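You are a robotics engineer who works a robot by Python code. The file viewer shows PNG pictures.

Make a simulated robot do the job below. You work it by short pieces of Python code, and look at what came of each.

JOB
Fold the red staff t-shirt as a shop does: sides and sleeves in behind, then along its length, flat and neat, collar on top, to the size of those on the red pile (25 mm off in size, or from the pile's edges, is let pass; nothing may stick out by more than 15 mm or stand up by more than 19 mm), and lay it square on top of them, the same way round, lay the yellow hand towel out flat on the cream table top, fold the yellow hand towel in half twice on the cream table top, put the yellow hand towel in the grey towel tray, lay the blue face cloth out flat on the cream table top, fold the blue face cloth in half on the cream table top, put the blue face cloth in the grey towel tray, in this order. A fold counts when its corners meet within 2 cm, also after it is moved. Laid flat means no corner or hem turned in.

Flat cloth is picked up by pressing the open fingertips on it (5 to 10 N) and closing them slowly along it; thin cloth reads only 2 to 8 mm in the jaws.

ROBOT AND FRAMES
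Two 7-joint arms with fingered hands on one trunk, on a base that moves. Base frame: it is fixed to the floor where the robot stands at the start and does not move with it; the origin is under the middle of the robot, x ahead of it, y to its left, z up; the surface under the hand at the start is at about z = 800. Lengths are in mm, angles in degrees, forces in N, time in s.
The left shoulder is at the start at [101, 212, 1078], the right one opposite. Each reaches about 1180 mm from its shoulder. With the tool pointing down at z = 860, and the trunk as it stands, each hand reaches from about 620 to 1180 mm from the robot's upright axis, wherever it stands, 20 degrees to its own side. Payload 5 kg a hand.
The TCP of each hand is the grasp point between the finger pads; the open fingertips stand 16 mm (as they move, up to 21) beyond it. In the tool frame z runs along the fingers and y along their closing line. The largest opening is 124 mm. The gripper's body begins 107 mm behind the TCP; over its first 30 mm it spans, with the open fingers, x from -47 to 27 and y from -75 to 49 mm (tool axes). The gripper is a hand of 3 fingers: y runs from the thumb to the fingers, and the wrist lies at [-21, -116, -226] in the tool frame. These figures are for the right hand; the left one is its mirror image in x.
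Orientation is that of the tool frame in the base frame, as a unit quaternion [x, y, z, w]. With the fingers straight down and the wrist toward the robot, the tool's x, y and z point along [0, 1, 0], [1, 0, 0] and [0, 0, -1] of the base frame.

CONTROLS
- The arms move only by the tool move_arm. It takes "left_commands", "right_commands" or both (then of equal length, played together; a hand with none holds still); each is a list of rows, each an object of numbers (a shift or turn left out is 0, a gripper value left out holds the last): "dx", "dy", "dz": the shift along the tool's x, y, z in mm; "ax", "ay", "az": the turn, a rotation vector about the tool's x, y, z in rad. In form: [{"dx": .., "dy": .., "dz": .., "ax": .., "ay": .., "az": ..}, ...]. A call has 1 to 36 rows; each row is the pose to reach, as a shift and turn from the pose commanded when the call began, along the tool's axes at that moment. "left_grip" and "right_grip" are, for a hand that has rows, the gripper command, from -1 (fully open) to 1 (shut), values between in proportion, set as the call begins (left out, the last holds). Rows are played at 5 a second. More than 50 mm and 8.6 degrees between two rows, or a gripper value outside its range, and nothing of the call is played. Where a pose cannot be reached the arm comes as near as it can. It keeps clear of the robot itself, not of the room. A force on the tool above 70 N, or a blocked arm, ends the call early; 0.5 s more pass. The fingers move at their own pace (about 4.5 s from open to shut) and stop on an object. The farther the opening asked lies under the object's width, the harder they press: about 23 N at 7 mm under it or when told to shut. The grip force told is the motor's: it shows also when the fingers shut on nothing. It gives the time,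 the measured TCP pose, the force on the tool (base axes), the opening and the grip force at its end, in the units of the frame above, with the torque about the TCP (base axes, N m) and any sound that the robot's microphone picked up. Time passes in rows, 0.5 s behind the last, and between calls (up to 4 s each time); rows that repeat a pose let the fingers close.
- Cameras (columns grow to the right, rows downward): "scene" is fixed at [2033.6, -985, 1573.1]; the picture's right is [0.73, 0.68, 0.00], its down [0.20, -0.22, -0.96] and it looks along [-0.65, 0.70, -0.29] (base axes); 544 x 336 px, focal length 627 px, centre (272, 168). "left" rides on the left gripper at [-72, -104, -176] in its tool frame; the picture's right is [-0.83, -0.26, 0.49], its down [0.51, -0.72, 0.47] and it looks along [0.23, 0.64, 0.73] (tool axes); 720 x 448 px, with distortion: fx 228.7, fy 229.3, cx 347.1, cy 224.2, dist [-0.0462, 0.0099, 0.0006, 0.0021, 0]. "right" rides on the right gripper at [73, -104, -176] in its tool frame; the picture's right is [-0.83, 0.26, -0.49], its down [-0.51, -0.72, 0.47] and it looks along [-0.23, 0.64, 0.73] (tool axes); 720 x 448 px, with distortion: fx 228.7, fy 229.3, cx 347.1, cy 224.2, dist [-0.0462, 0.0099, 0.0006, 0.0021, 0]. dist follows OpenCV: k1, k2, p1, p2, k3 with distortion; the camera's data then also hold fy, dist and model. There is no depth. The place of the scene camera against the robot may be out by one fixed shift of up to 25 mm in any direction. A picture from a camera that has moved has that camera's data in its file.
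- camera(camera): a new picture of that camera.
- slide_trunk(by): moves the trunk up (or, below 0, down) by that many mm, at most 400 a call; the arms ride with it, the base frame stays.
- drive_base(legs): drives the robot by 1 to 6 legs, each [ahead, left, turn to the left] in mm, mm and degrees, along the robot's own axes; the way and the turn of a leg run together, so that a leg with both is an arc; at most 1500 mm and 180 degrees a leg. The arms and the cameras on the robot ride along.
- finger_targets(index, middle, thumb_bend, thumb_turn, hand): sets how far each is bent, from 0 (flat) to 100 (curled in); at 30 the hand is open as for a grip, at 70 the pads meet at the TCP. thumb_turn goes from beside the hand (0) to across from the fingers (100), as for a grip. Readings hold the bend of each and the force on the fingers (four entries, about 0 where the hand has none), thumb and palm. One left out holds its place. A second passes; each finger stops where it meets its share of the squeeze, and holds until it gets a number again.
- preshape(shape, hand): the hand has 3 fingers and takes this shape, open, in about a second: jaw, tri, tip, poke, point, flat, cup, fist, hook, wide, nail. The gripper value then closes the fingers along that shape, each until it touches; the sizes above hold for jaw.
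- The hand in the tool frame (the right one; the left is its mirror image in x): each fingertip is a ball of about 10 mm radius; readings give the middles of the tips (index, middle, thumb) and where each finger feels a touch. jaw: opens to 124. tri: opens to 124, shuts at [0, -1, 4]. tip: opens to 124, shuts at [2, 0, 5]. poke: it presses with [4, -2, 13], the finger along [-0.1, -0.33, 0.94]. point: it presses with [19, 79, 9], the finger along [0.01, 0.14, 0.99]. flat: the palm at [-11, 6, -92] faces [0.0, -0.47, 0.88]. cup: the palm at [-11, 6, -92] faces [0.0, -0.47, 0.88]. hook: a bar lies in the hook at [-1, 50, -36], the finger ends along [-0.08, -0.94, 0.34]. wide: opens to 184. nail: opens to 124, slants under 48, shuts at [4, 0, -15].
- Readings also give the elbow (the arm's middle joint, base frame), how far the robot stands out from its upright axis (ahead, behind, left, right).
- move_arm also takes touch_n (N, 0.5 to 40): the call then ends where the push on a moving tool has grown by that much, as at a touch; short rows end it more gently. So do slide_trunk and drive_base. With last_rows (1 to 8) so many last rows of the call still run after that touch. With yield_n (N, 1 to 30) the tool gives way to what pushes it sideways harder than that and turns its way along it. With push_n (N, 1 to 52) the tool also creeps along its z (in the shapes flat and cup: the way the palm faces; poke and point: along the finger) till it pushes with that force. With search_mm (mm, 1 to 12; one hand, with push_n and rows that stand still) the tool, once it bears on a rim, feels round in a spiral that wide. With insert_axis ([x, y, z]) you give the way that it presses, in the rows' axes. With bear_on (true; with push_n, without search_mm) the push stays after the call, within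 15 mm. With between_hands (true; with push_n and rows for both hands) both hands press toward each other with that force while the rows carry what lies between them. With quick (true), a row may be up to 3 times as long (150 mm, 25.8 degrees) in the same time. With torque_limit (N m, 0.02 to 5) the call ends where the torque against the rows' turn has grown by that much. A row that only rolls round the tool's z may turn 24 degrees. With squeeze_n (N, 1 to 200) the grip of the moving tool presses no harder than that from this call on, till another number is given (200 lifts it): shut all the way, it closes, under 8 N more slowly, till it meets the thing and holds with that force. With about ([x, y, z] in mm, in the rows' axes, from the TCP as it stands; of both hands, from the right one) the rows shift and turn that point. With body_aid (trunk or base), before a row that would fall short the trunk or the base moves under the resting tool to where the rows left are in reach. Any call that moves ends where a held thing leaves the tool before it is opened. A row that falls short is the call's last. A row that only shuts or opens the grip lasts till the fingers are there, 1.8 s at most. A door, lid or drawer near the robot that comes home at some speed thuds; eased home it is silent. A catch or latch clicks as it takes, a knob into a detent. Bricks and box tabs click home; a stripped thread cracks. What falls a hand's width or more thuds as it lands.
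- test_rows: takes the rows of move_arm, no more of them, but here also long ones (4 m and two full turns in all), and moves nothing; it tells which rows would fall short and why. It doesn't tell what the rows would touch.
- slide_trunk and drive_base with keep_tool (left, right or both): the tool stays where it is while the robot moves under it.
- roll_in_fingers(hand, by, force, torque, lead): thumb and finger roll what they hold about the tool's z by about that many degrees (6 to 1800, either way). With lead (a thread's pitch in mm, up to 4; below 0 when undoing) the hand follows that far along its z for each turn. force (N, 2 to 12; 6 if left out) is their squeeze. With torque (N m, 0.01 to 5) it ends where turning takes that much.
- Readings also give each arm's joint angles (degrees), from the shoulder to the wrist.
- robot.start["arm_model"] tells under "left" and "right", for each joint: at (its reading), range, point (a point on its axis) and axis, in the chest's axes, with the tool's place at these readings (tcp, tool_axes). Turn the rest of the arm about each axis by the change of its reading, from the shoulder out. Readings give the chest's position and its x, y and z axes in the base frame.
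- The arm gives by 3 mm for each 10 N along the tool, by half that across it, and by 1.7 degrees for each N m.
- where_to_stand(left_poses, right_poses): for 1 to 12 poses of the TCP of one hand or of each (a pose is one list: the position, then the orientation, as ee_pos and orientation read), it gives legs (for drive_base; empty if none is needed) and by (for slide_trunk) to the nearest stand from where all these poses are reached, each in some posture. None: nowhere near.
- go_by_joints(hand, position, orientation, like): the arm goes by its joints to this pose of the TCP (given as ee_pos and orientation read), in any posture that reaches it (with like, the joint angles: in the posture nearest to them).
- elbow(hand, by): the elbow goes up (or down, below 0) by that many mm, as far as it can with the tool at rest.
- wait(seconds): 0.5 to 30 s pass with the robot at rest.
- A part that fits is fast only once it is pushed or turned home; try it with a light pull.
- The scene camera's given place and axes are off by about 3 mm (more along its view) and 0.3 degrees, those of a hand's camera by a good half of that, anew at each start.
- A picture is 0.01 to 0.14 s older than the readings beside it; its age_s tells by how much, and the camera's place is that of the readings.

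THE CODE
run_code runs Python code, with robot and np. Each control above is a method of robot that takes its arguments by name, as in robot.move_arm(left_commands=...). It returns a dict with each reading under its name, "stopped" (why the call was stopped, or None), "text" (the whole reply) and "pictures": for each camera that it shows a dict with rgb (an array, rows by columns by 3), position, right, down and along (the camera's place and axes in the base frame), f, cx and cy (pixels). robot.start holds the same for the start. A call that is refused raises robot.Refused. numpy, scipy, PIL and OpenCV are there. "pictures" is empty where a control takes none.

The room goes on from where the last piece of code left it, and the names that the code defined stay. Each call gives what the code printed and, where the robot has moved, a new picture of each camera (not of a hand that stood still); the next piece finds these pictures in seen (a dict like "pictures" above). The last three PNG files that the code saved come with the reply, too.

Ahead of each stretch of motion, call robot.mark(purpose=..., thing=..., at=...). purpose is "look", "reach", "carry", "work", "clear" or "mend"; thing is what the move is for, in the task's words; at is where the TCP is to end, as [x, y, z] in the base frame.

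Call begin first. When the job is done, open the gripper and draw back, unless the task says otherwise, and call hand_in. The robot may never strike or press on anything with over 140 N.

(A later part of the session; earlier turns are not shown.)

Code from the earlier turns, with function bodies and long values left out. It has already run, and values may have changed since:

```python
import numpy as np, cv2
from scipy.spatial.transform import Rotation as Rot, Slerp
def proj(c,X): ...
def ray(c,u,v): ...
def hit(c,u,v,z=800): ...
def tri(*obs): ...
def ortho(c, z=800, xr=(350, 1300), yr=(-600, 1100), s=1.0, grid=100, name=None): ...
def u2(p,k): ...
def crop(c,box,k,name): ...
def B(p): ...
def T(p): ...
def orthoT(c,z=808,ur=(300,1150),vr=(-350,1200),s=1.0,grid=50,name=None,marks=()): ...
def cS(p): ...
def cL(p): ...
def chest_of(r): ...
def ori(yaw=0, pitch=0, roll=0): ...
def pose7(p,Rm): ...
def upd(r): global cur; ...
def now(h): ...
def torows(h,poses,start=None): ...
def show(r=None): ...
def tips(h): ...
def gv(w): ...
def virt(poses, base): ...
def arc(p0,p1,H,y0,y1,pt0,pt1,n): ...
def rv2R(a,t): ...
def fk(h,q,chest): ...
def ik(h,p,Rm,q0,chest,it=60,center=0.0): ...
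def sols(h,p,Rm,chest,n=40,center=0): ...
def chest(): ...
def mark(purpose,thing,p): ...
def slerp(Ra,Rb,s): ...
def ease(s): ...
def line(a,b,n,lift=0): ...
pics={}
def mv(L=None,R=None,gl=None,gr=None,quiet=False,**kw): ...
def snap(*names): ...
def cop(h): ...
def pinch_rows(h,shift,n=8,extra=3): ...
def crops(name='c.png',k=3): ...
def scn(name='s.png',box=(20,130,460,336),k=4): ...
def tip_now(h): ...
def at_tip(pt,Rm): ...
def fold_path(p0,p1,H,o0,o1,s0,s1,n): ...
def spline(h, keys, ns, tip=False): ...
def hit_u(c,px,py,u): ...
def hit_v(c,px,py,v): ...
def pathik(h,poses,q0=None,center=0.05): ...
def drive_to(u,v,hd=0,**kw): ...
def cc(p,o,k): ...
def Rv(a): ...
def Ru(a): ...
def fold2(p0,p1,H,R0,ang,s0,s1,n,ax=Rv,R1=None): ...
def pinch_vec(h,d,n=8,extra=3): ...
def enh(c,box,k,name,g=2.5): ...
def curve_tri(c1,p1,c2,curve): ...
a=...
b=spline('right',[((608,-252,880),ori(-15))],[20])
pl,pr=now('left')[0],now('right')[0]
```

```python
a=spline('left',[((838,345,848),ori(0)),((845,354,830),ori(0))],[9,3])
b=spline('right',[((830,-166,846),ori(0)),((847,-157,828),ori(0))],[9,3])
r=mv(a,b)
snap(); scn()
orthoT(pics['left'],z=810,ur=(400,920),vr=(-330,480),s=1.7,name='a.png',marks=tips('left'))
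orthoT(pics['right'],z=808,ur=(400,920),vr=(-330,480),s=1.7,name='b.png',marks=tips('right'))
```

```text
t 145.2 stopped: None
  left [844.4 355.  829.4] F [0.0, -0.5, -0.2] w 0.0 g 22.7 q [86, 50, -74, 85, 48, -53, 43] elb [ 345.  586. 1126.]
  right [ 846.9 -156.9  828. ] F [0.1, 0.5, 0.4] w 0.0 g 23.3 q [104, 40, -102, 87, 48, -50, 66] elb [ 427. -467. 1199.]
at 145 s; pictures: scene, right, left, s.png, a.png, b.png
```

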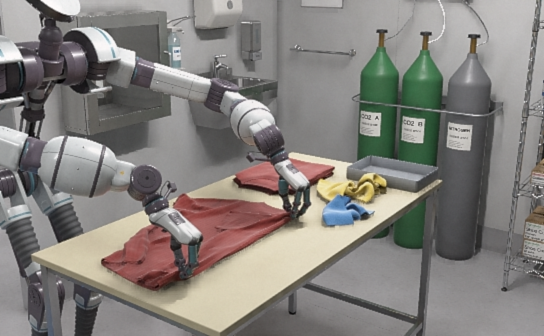

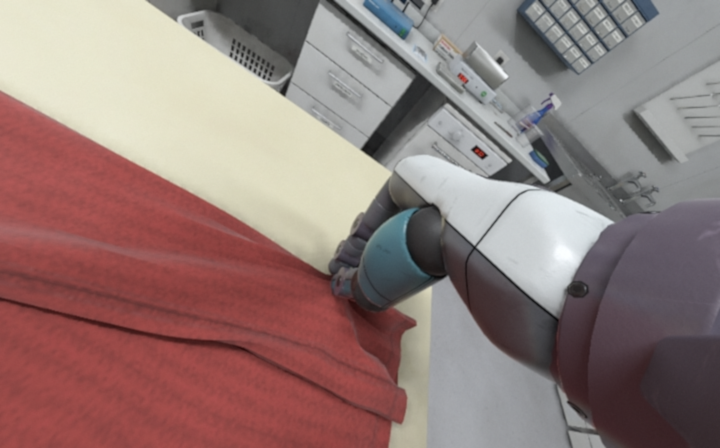

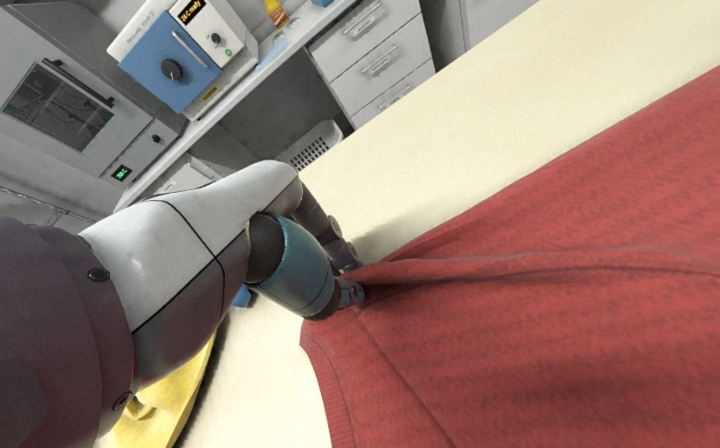

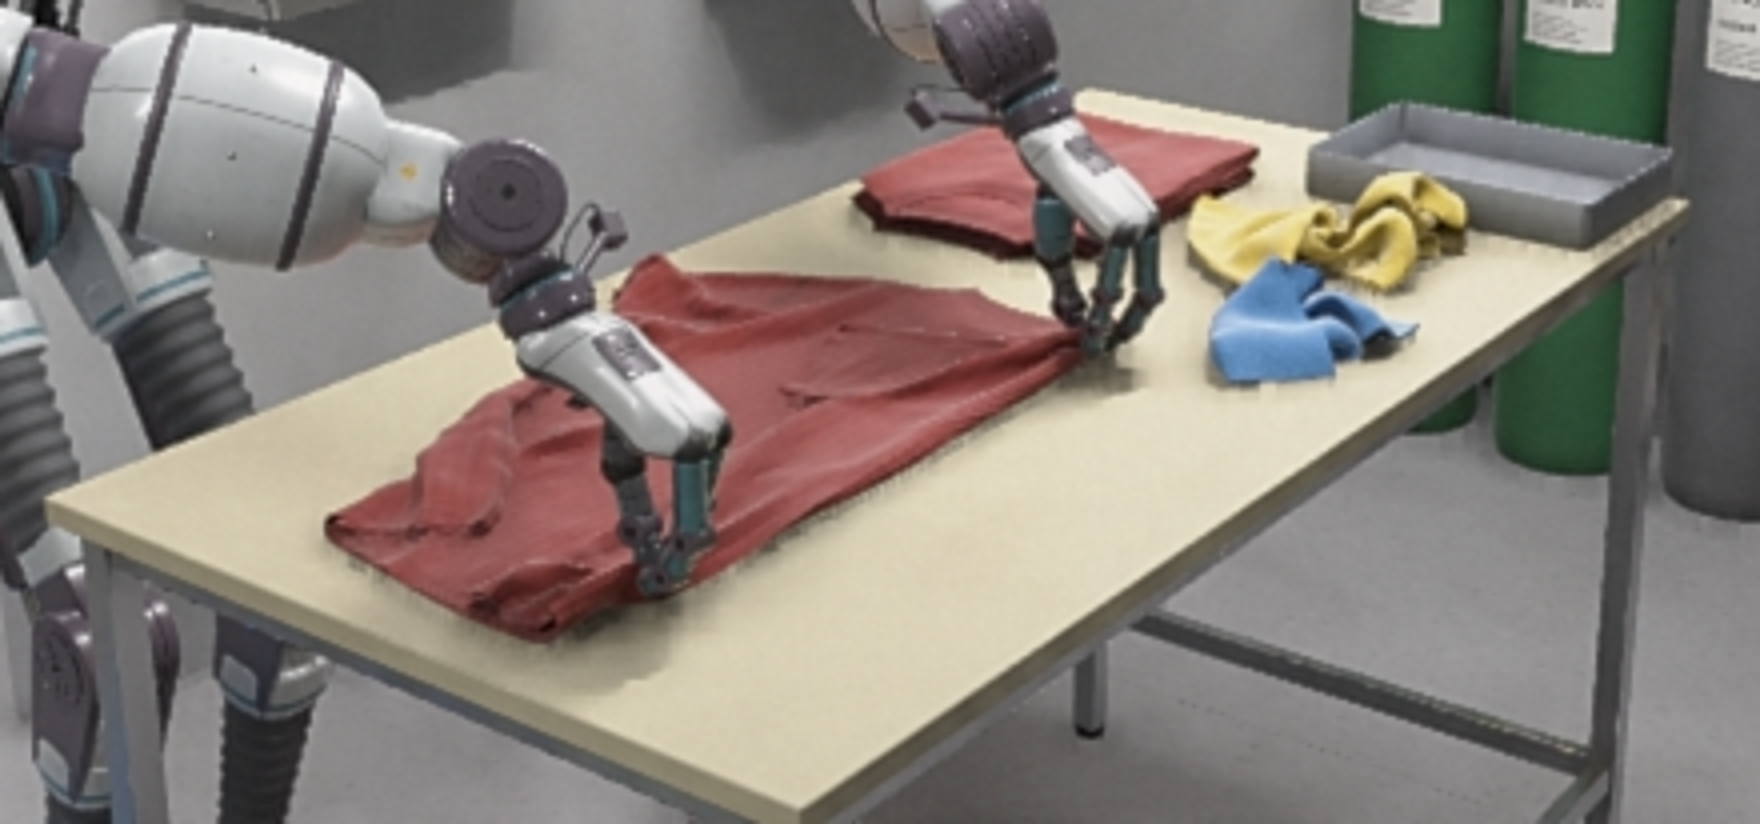

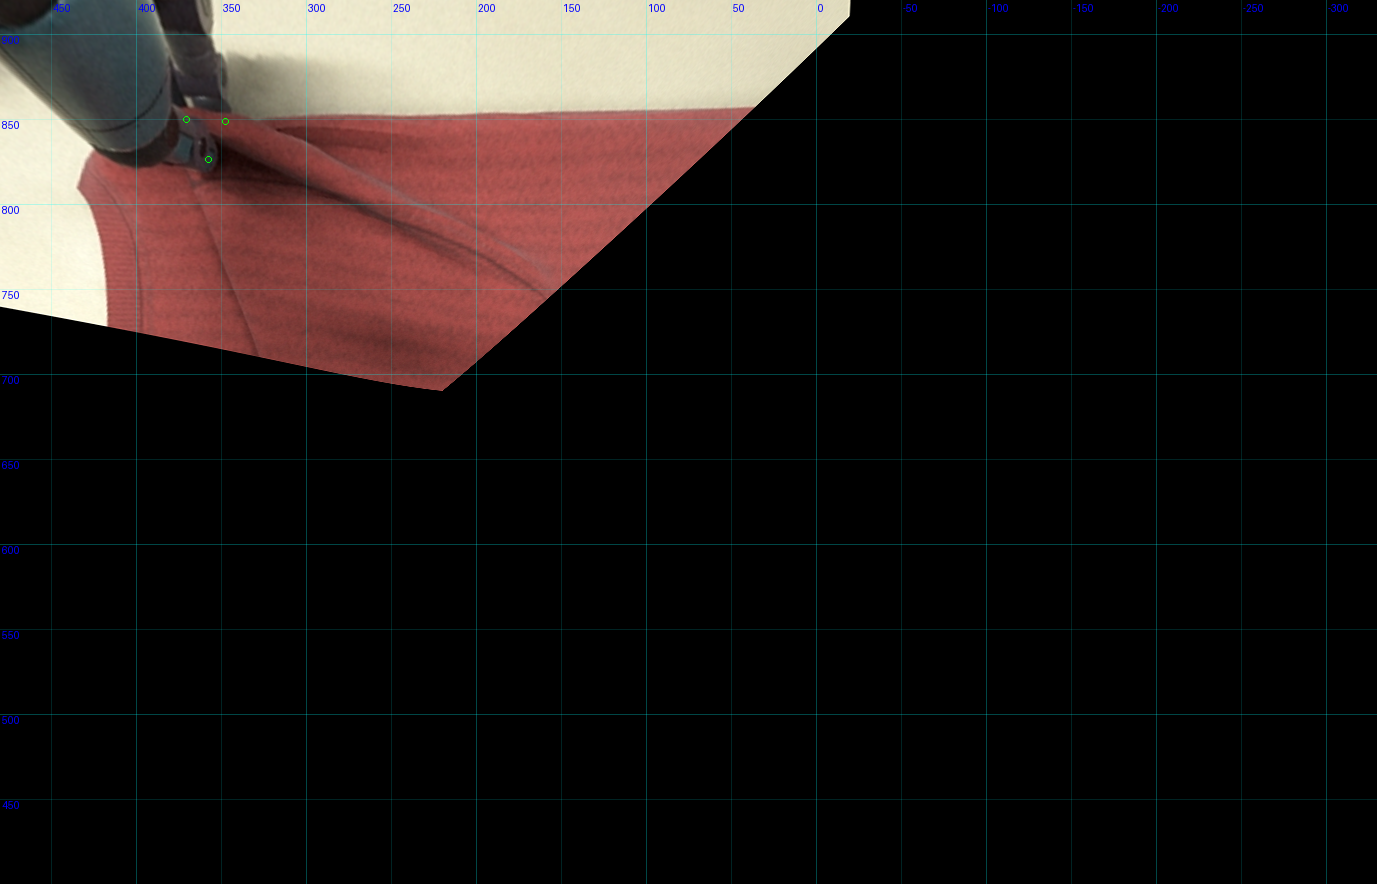

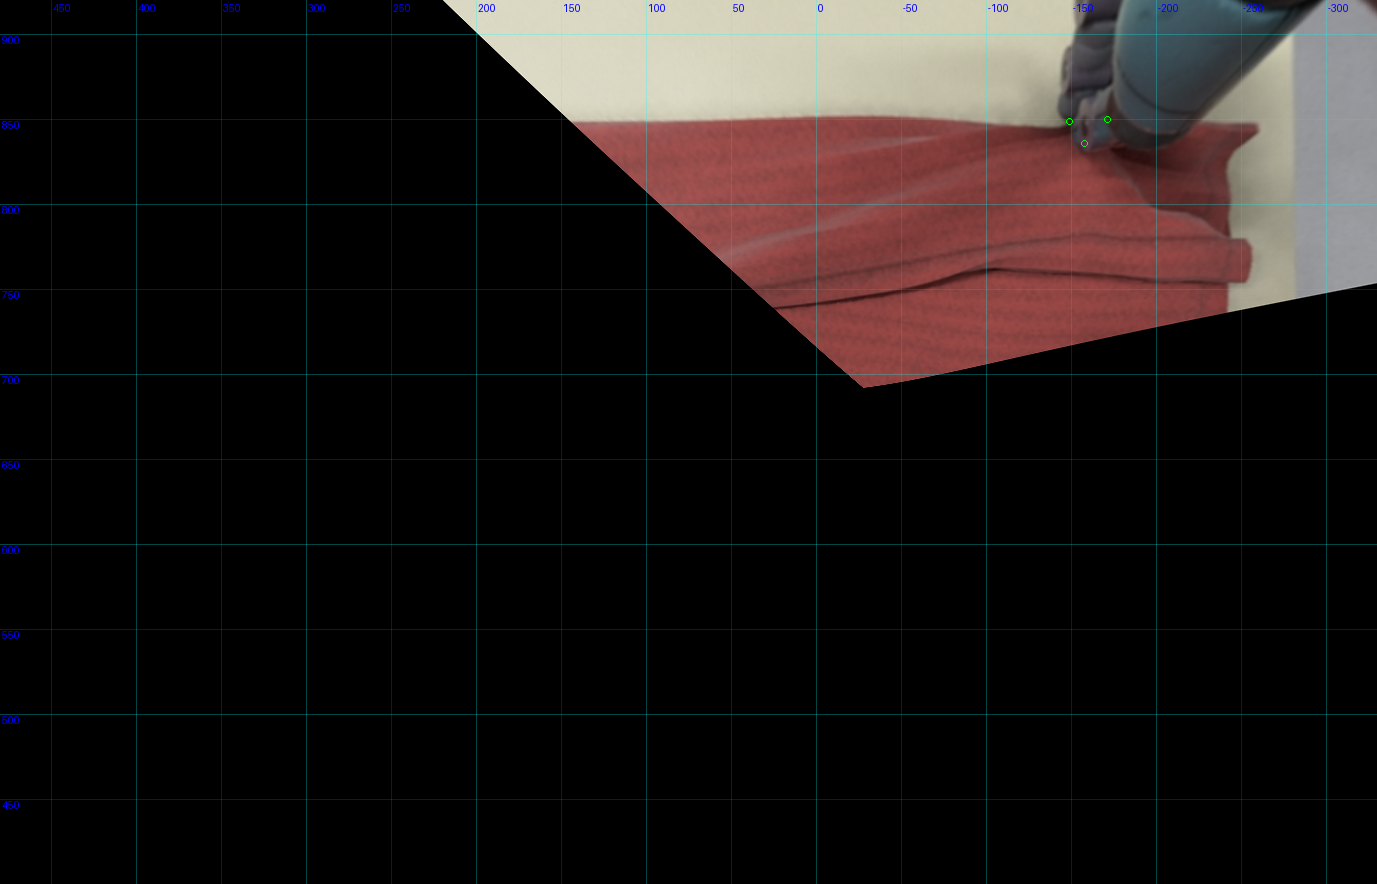

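```python
a=spline('left',[((856,355,826),ori(0)),((868,355,828),ori(0)),((850,350,900),ori(0)),((600,330,990),ori(-15))],[2,4,3,8])
b=spline('right',[((858,-158,824),ori(0)),((870,-158,826),ori(0)),((850,-160,900),ori(0)),((620,-190,980),ori(0))],[2,4,3,8])
r=mv(a[:2],b[:2],quiet=True)
r=mv(a[2:],b[2:],gv(34),gv(34))
snap(); scn()
orthoT(pics['left'],z=810,ur=(340,920),vr=(-330,480),s=1.7,name='a.png',marks=tips('left'))
orthoT(pics['right'],z=808,ur=(340,920),vr=(-330,480),s=1.7,name='b.png',marks=tips('right'))
```

```text
t 149.6 stopped: None
  left [600.  328.6 989. ] F [0.3, -0.1, -0.6] w 33.8 g 0.0 q [89, 76, -71, 128, 58, -61, 42] elb [ 187.  697. 1224.]
  right [ 619.4 -191.5  979.7] F [0.1, 0.3, 0.3] w 35.3 g 0.1 q [114, 64, -100, 129, 48, -69, 75] elb [ 290. -597. 1270.]
at 150 s; pictures: scene, right, left, s.png, a.png, b.png
```

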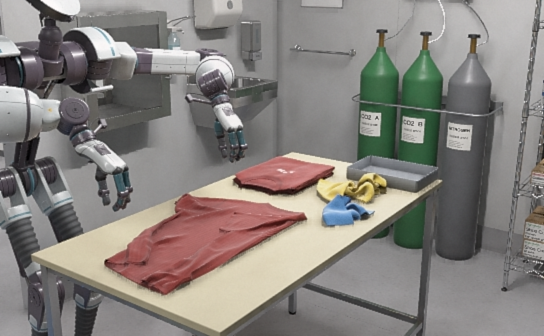

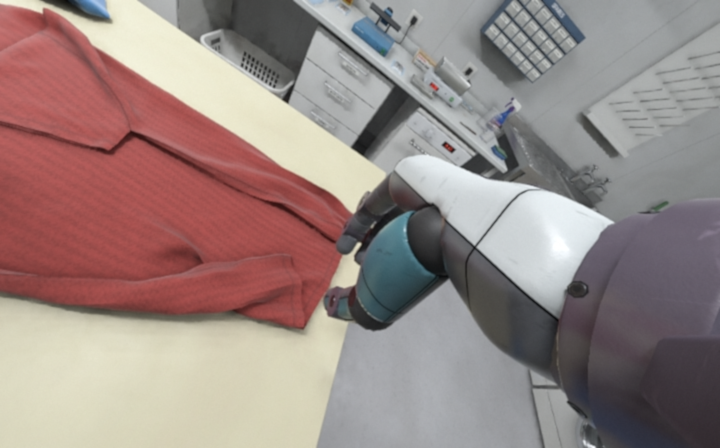

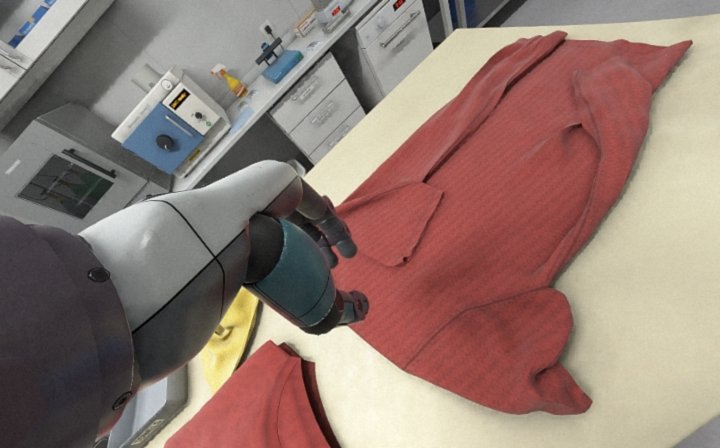

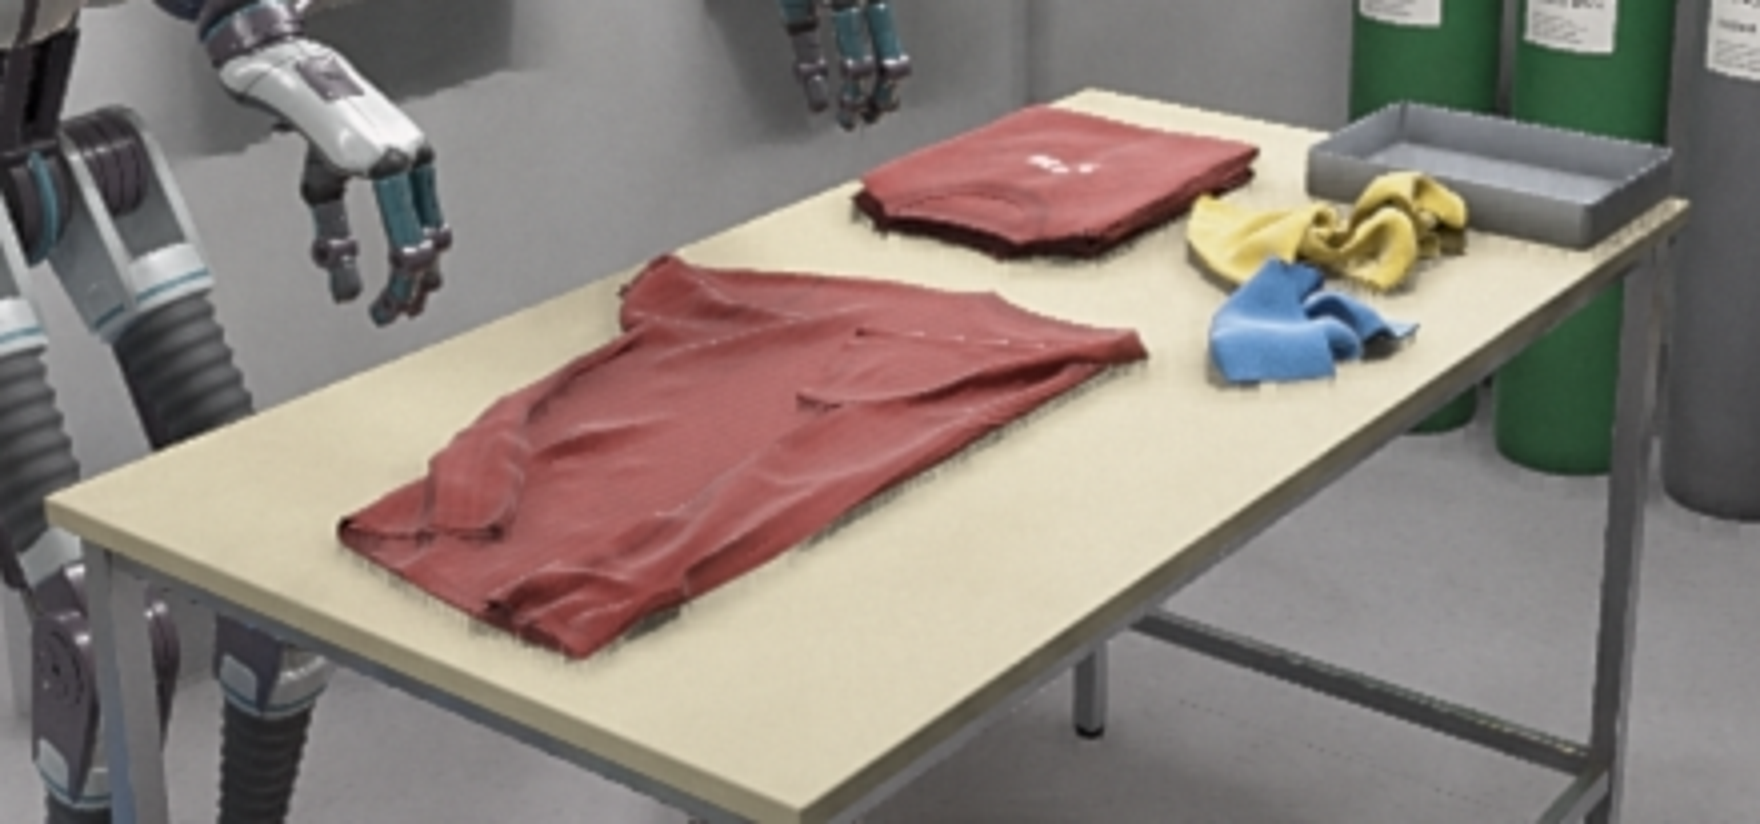

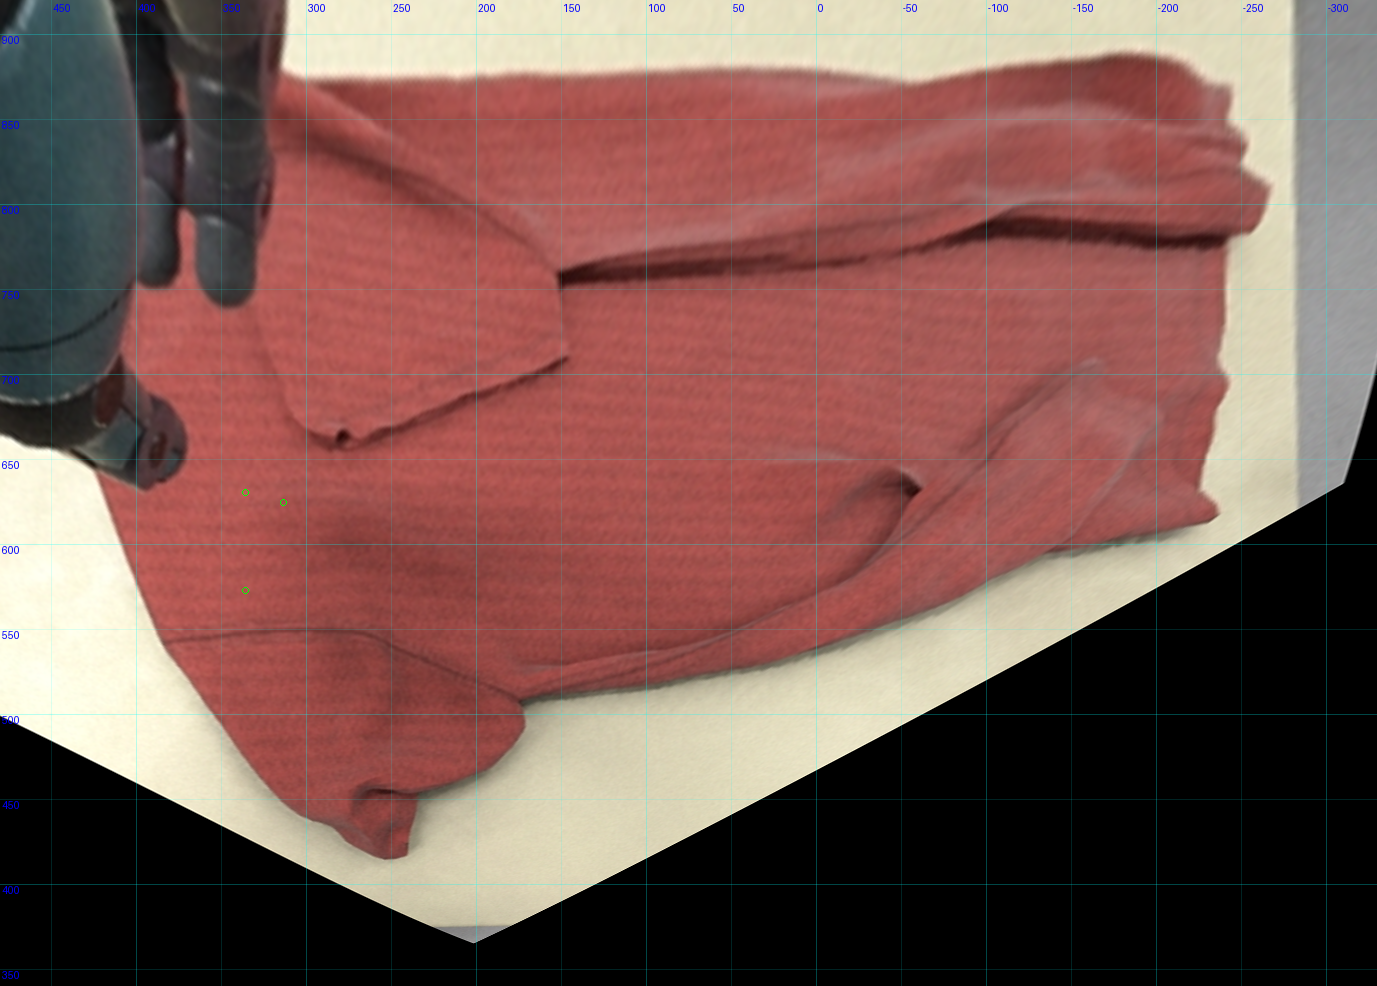

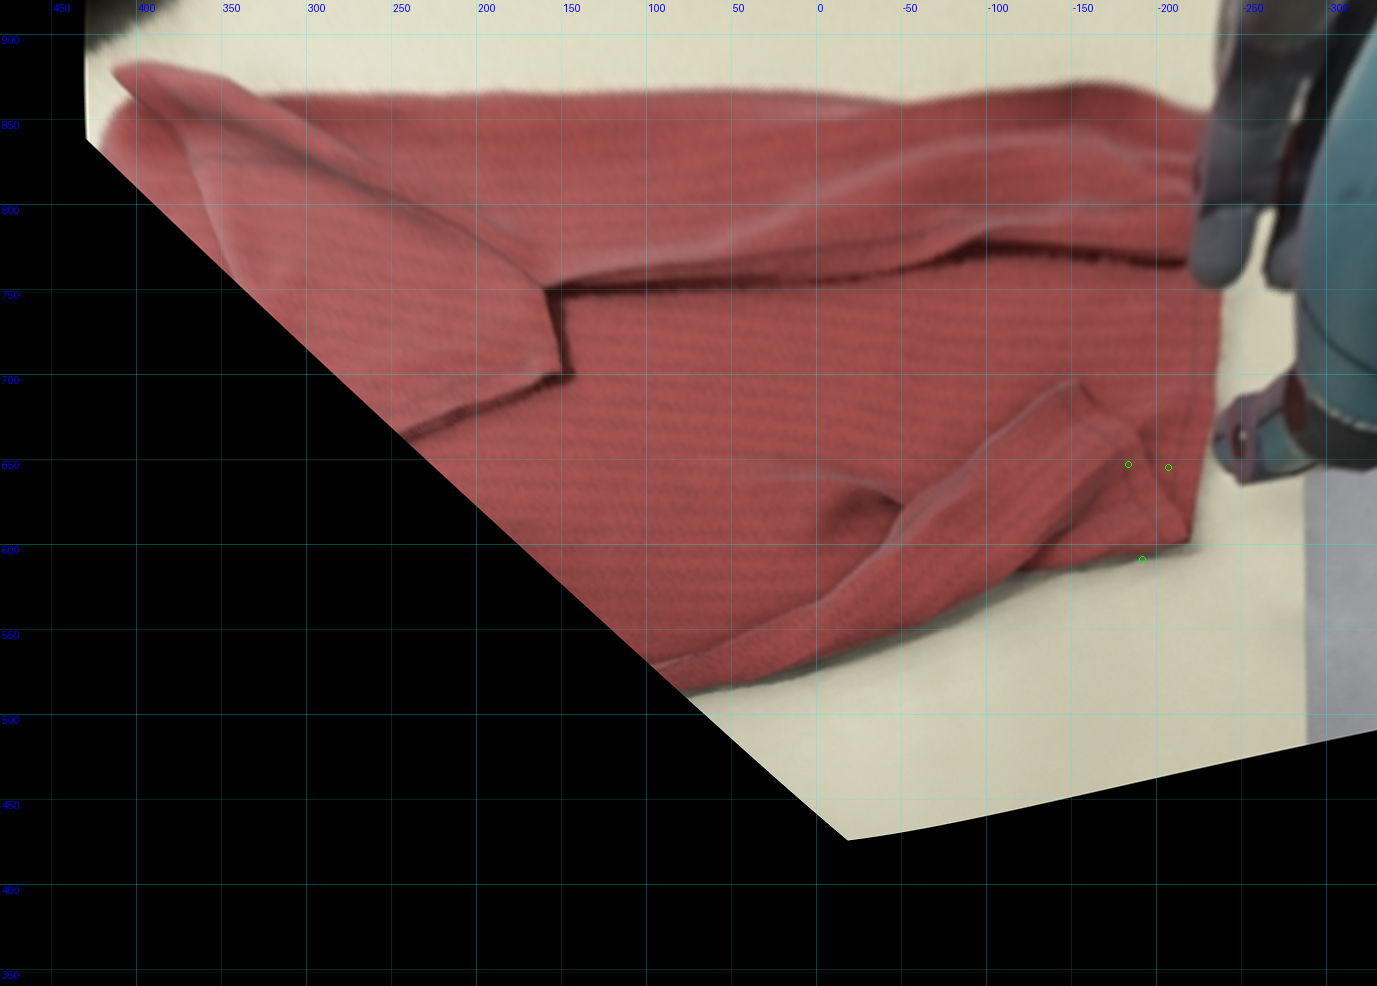

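```python
enh(pics['left'],(440,260,620,440),6,'a.png',3)
enh(pics['right'],(150,170,370,350),6,'b.png',3)
crop(pics['scene'],(95,180,235,300),9,'c.png')
```

```text
at 150 s; pictures: a.png, b.png, c.png
```

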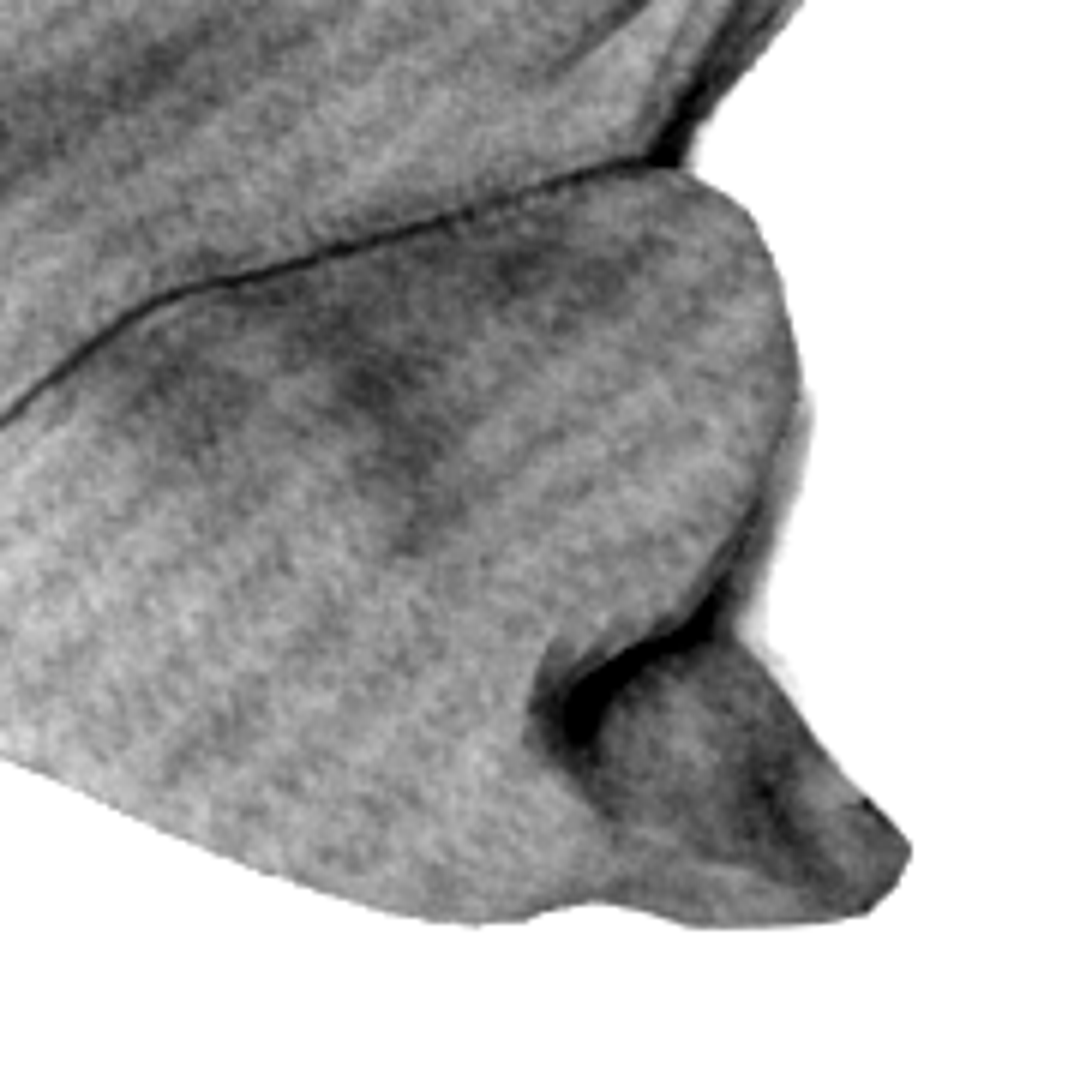

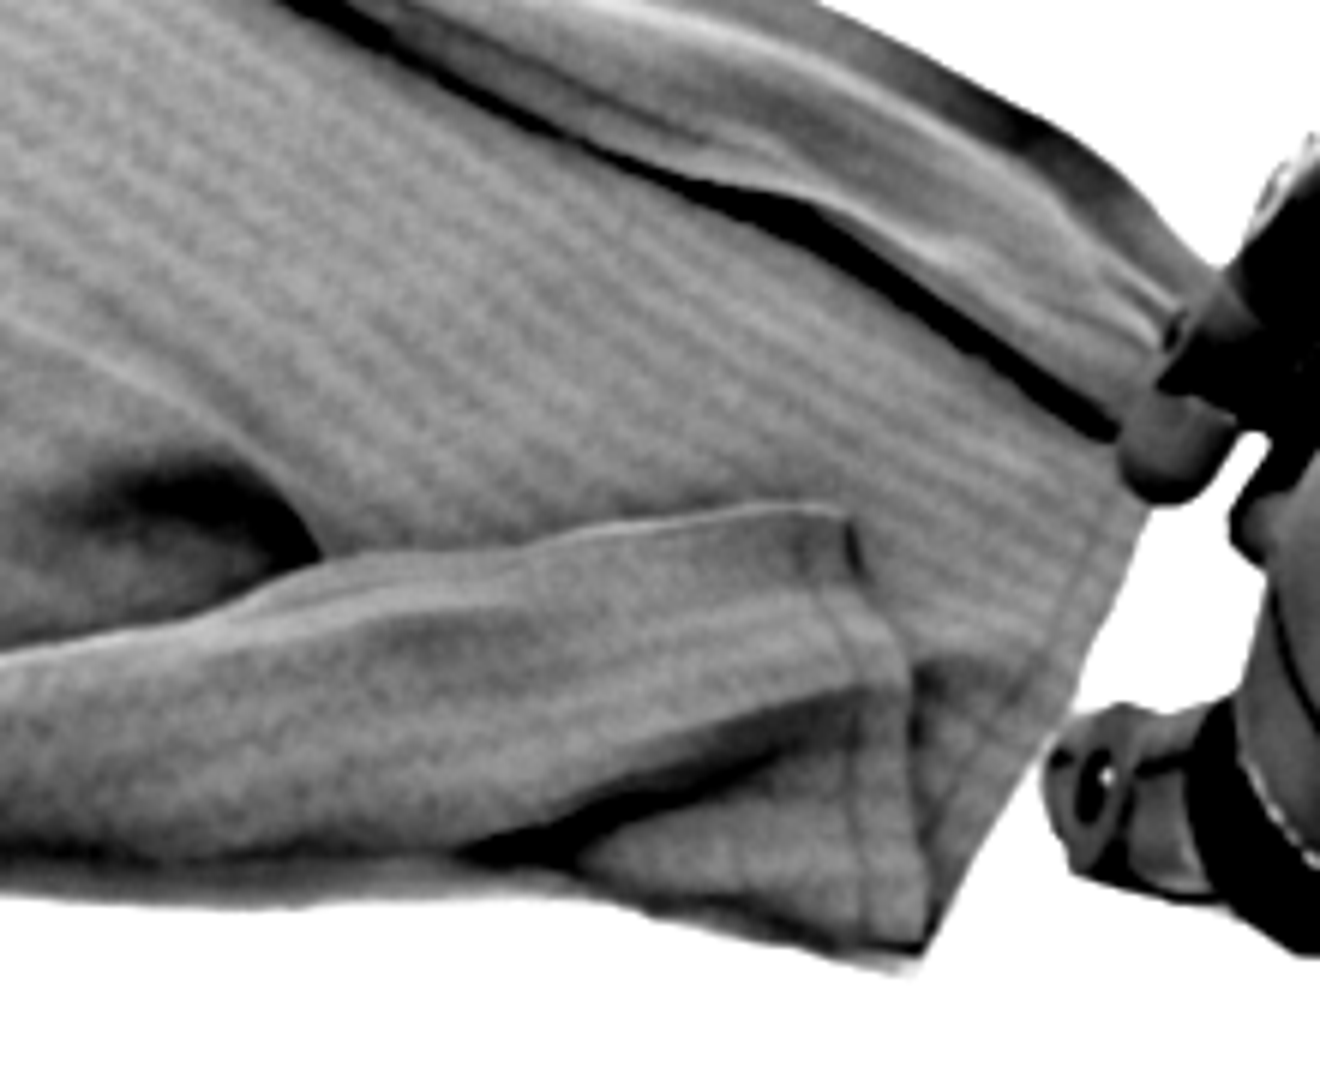

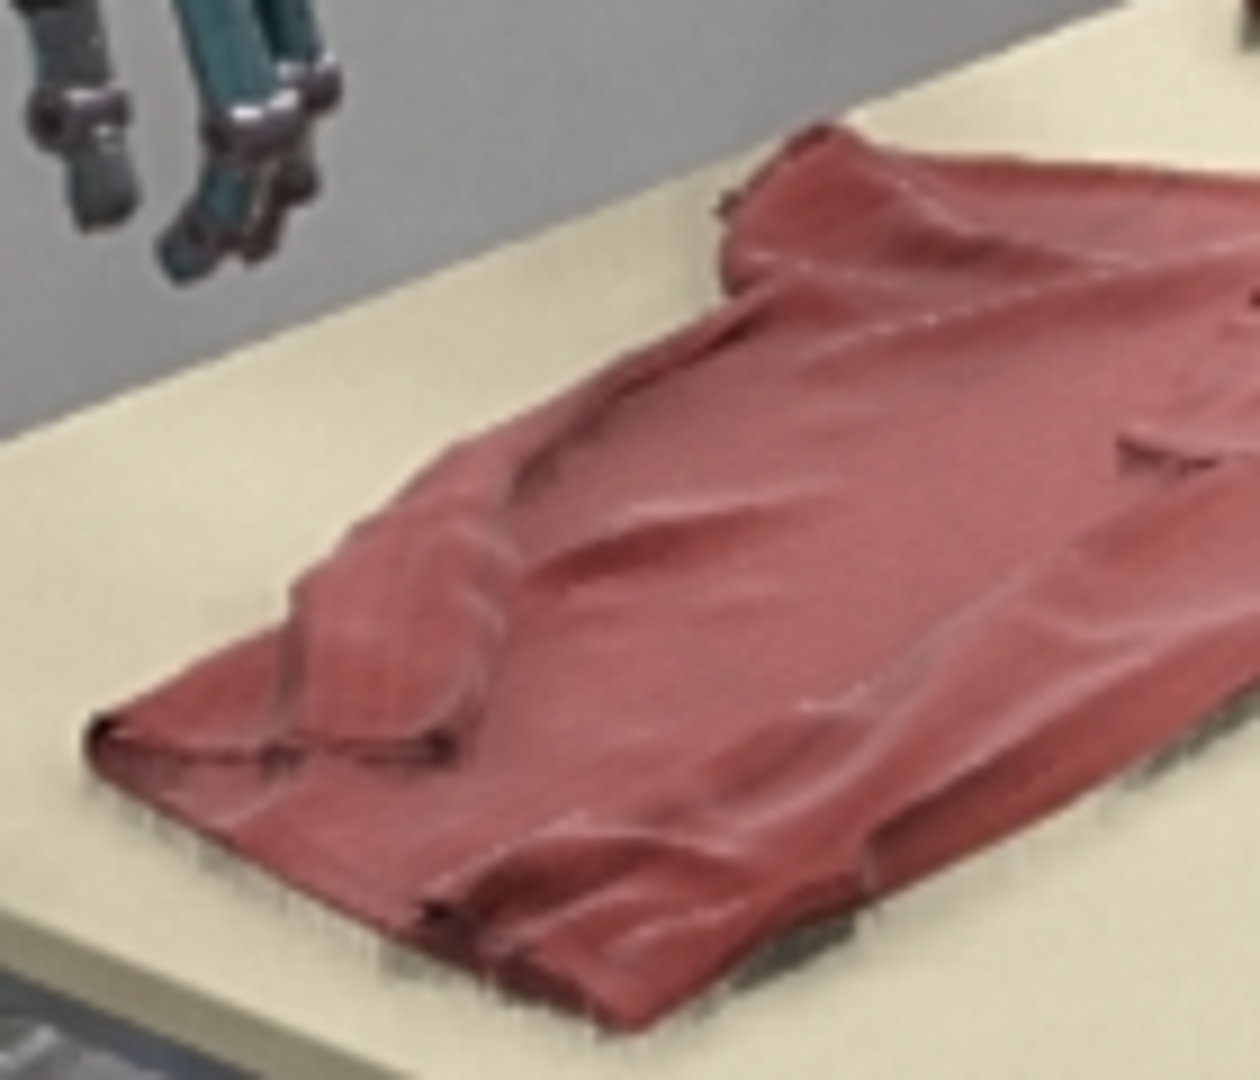

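```python
mark('mend','red staff t-shirt, turned-in near hem corner',(655,-153,822))
a=spline('left',[((760,0,960),ori(-60)),((800,-150,880),ori(-75))],[9,6])
b=line(now('right'),((652,-153,862),ori(5)),15)
print(robot.test_rows(left_commands=torows('left',a+[((800,-150,822),ori(-75))]),right_commands=torows('right',b+[((655,-153,820),ori(5))]))['text'][:400])
o=pathik('left',a[::2]+[((800,-150,822),ori(-75))]);print(o[-1])
def skel(h,q):
    t,Rt,pp,_=fk(h,q,chest()); cam=t+Rt@np.array([73 if h=='right' else -73,-104,-176]); return dict(elb=T(pp[3]),w6=T(pp[5]),w7=T(pp[6]),cam=T(cam),tcp=T(t))
print({k:v.round(0) for k,v in skel('left',o[-1][0]).items()}); print({k:v.round(0) for k,v in skel('right',pathik('right',[((655,-153,820),ori(5))])[0][0]).items()})
```

```text
every row is in reach
left fingertips at the last pose, as now bent (base frame): [[813.0, -79.0, 819.0], [835.0, -70.0, 819.0], [801.0, -24.0, 820.0]]
right fingertips at the last pose, as now bent (base frame): [[694.0, -56.0, 816.0], [698.0, -79.0, 815.0], [642.0, -76.0, 817.0]]
([88, 10, -73, 63, 80, -55, -31], np.float64(0.0), [483.0, 285.0, 1077.0])
{'elb': array([ 482.,  288., 1075.]), 'w6': array([ 792.,  -27., 1046.]), 'w7': array([ 801.,  -59., 1003.]), 'cam': array([704., -64., 996.]), 'tcp': array([ 803., -146.,  822.])}
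{'elb': array([ 336., -556., 1184.]), 'w6': array([ 539., -187., 1045.]), 'w7': array([ 572., -184., 1001.]), 'cam': array([542., -92., 996.]), 'tcp': array([ 651., -155.,  819.])}
at 150 s; pictures: scene
```

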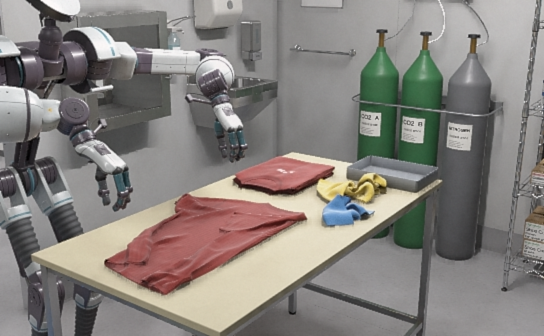

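```python
a=spline('left',[((770,-10,950),ori(-60)),((812,-160,870),ori(-75)),((812,-160,828),ori(-75))],[9,5,3])
b=line(now('right'),((652,-153,855),ori(5)),17)
r=mv(a,b,None,gv(26),quiet=True)
r=mv([now('left')]*7,None,push_n=7,bear_on=True)
snap()
orthoT(pics['left'],z=812,ur=(520,900),vr=(-300,80),s=2.6,name='a.png',marks=tips('right'))
orthoT(pics['right'],z=812,ur=(520,900),vr=(-300,80),s=2.6,name='b.png',marks=tips('right'))
```

```text
Traceback (most recent call last):
  File "code59", line 4, in <module>
    r=mv(a,b,None,gv(26),quiet=True)
  File "code9", line 17, in mv
    r=upd(robot.move_arm(**kw)); pics.update(r['pictures'])
          ~~~~~~~~~~~~~~^^^^^^
Refused: row 5 steps farther than a row can; nothing moved
at 150 s; pictures: scene
```

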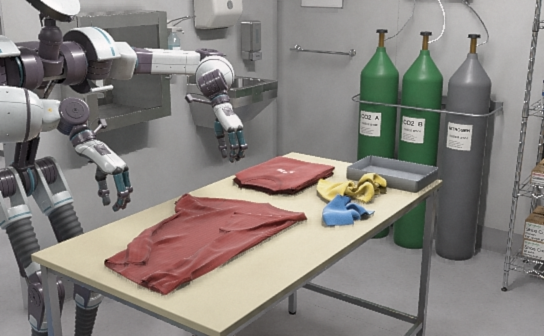

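```python
def resample(paths):
    # stretch time where a step would be too long; paths: dict hand -> poses
    full={h:[now(h)]+list(p_) for h,p_ in paths.items()}; n=len(next(iter(full.values())))
    w=np.ones(n-1)
    for P_ in full.values():
        for i in range(n-1):
            w[i]=max(w[i],np.linalg.norm(np.array(P_[i+1][0],float)-P_[i][0])/45,np.degrees(Rot.from_matrix(P_[i+1][1]@P_[i][1].T).magnitude())/7.8)
    if w.max()<=1: return paths
    t=np.r_[0,np.cumsum(w)]; N=int(np.ceil(t[-1])); s=np.interp(np.linspace(0,t[-1],N+1)[1:],t,range(n)); out={}
    for h,P_ in full.items():
        out[h]=[]
        for x in s:
            i=min(int(x),n-2);k=x-i; out[h].append((np.array(P_[i][0],float)*(1-k)+np.array(P_[i+1][0],float)*k,slerp(P_[i][1],P_[i+1][1],k)))
    return out
def mv(L=None,R=None,gl=None,gr=None,quiet=False,**kw):
    ps=resample({h:p_ for h,p_ in(('left',L),('right',R)) if p_ is not None})
    for h,p_ in ps.items(): kw[h+'_commands']=torows(h,p_)
    if gl is not None: kw['left_grip']=gl
    if gr is not None: kw['right_grip']=gr
    r=upd(robot.move_arm(**kw)); pics.update(r['pictures'])
    if not quiet: show(r)
    if r['stopped'] or 'short' in r['text']: print('!!',r['stopped'],[l for l in r['text'].split('\n') if 'short' in l])
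    return r
r=mv(a,b,None,gv(26),quiet=True)
r=mv([now('left')]*7,None,push_n=7,bear_on=True)
snap()
orthoT(pics['left'],z=812,ur=(520,900),vr=(-300,80),s=2.6,name='a.png',marks=tips('right'))
orthoT(pics['right'],z=812,ur=(520,900),vr=(-300,80),s=2.6,name='b.png',marks=tips('right'))
```

```text
t 155.2 stopped: None
  left [ 810.2 -161.4  821.1] F [-0.7, 0.6, 6.9] w 32.7 g 0.1 q [91, 8, -77, 59, 85, -53, -33] elb [ 493.  268. 1093.]
  right [ 652.1 -153.1  855. ] F [-0.1, 0.2, 0.4] w 26.2 g 0.0 q [105, 55, -105, 119, 36, -60, 78] elb [ 342. -557. 1217.]
at 155 s; pictures: scene, right, left, a.png, b.png
```

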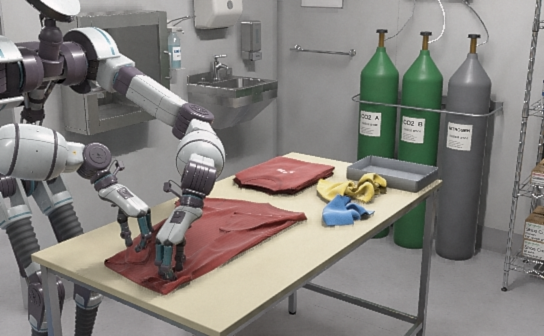

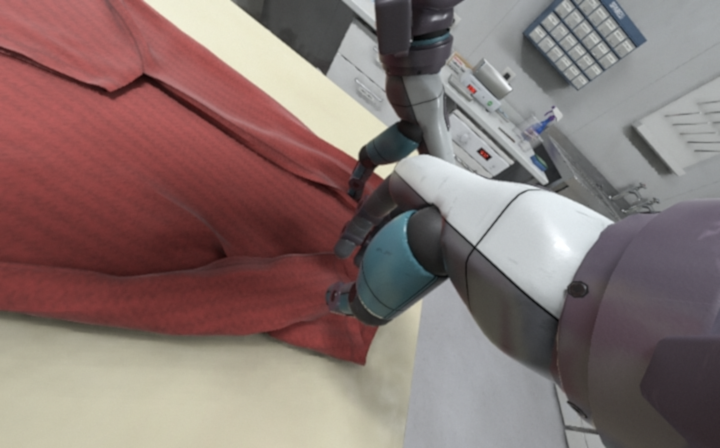

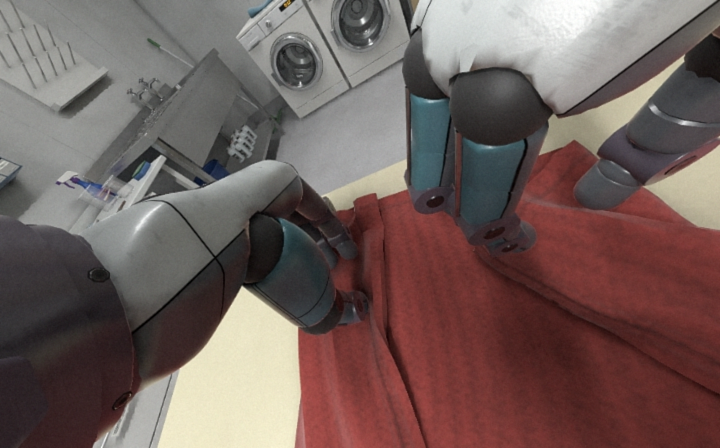

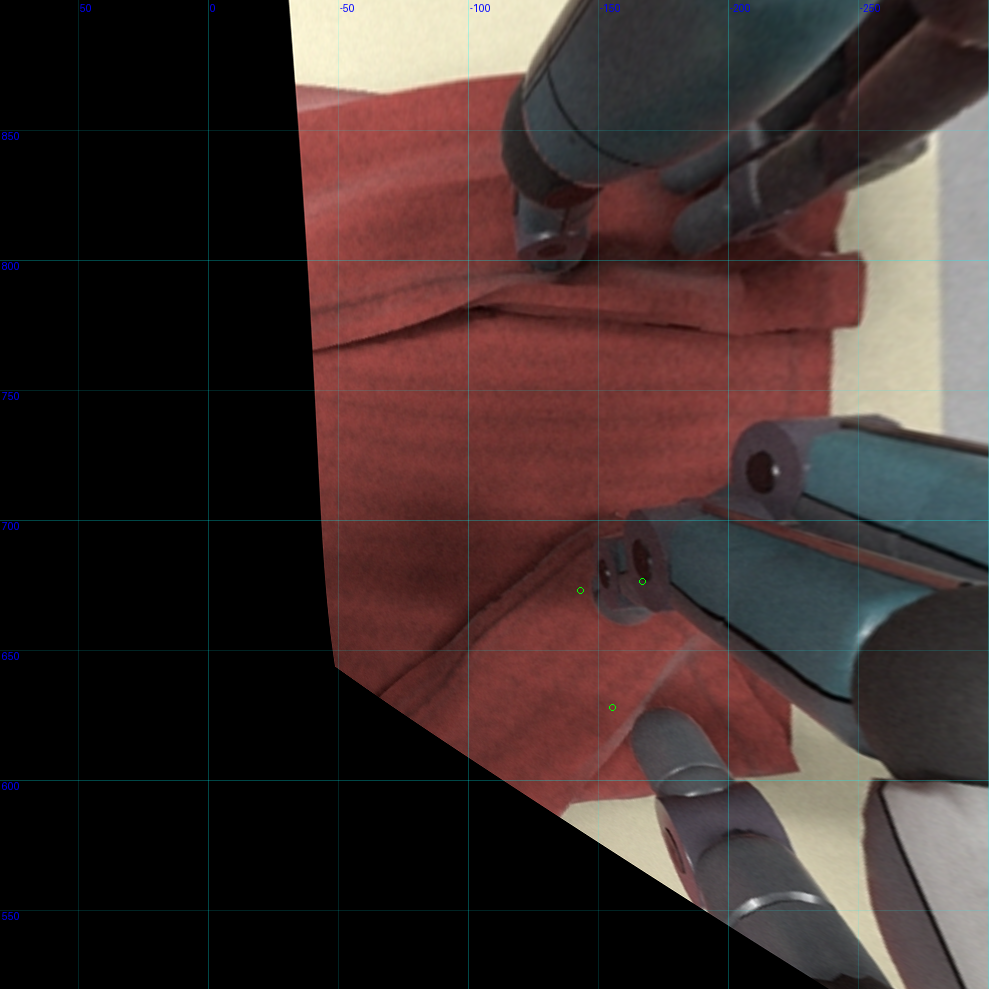

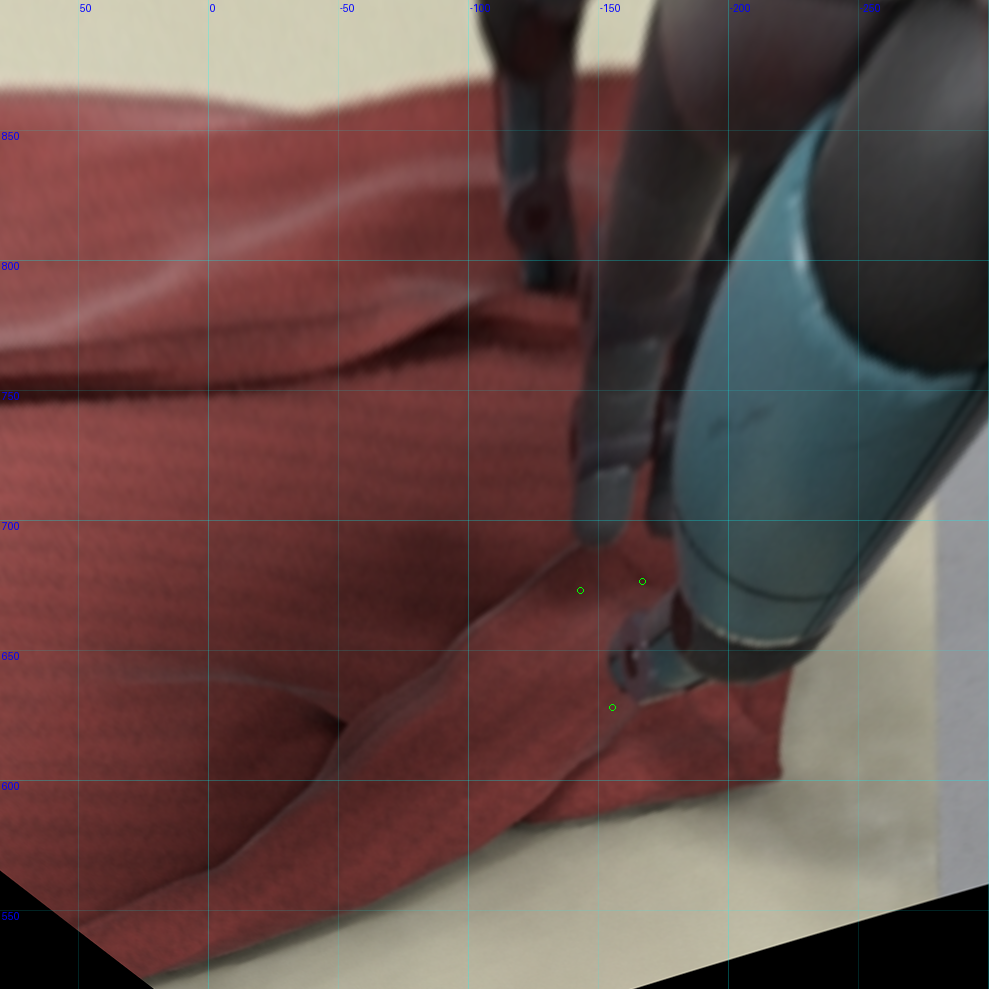

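```python
r=mv(None,line(now('right'),((653,-150,824),ori(5,-0.7)),4),quiet=True)
r=mv(None,[now('right')]*6,push_n=4); print(cop('right'))
r=mv(None,pinch_vec('right',(-28,-3,0),6,1),push_n=4); print(cop('right'))
snap()
crop(pics['left'],(300,100,720,448),3,'a.png')
orthoT(pics['right'],z=810,ur=(520,900),vr=(-300,80),s=2.6,name='b.png',marks=tips('right'))
```

```text
t 158.2 stopped: None
  left [ 810.3 -162.2  820.4] F [0.1, -0.1, 6.2] w 28.1 g 0.5 q [91, 8, -77, 59, 85, -53, -33] elb [ 491.  268. 1092.]
  right [ 653.  -149.9  819.6] F [0.0, 0.6, 2.5] w 27.7 g 4.9 q [102, 54, -105, 116, 34, -59, 78] elb [ 349. -549. 1198.]
[-16. -20.]
t 159.9 stopped: None
  left [ 810.1 -161.9  820.3] F [-0.9, -0.8, 7.7] w 28.3 g 0.0 q [91, 8, -77, 59, 85, -53, -33] elb [ 491.  268. 1092.]
  right [ 626.  -152.7  819.4] F [3.3, 0.8, 4.6] w 22.6 g 0.3 q [100, 56, -105, 120, 31, -60, 80] elb [ 335. -559. 1194.]
[-19.  -6.]
at 160 s; pictures: scene, right, left, a.png, b.png
```

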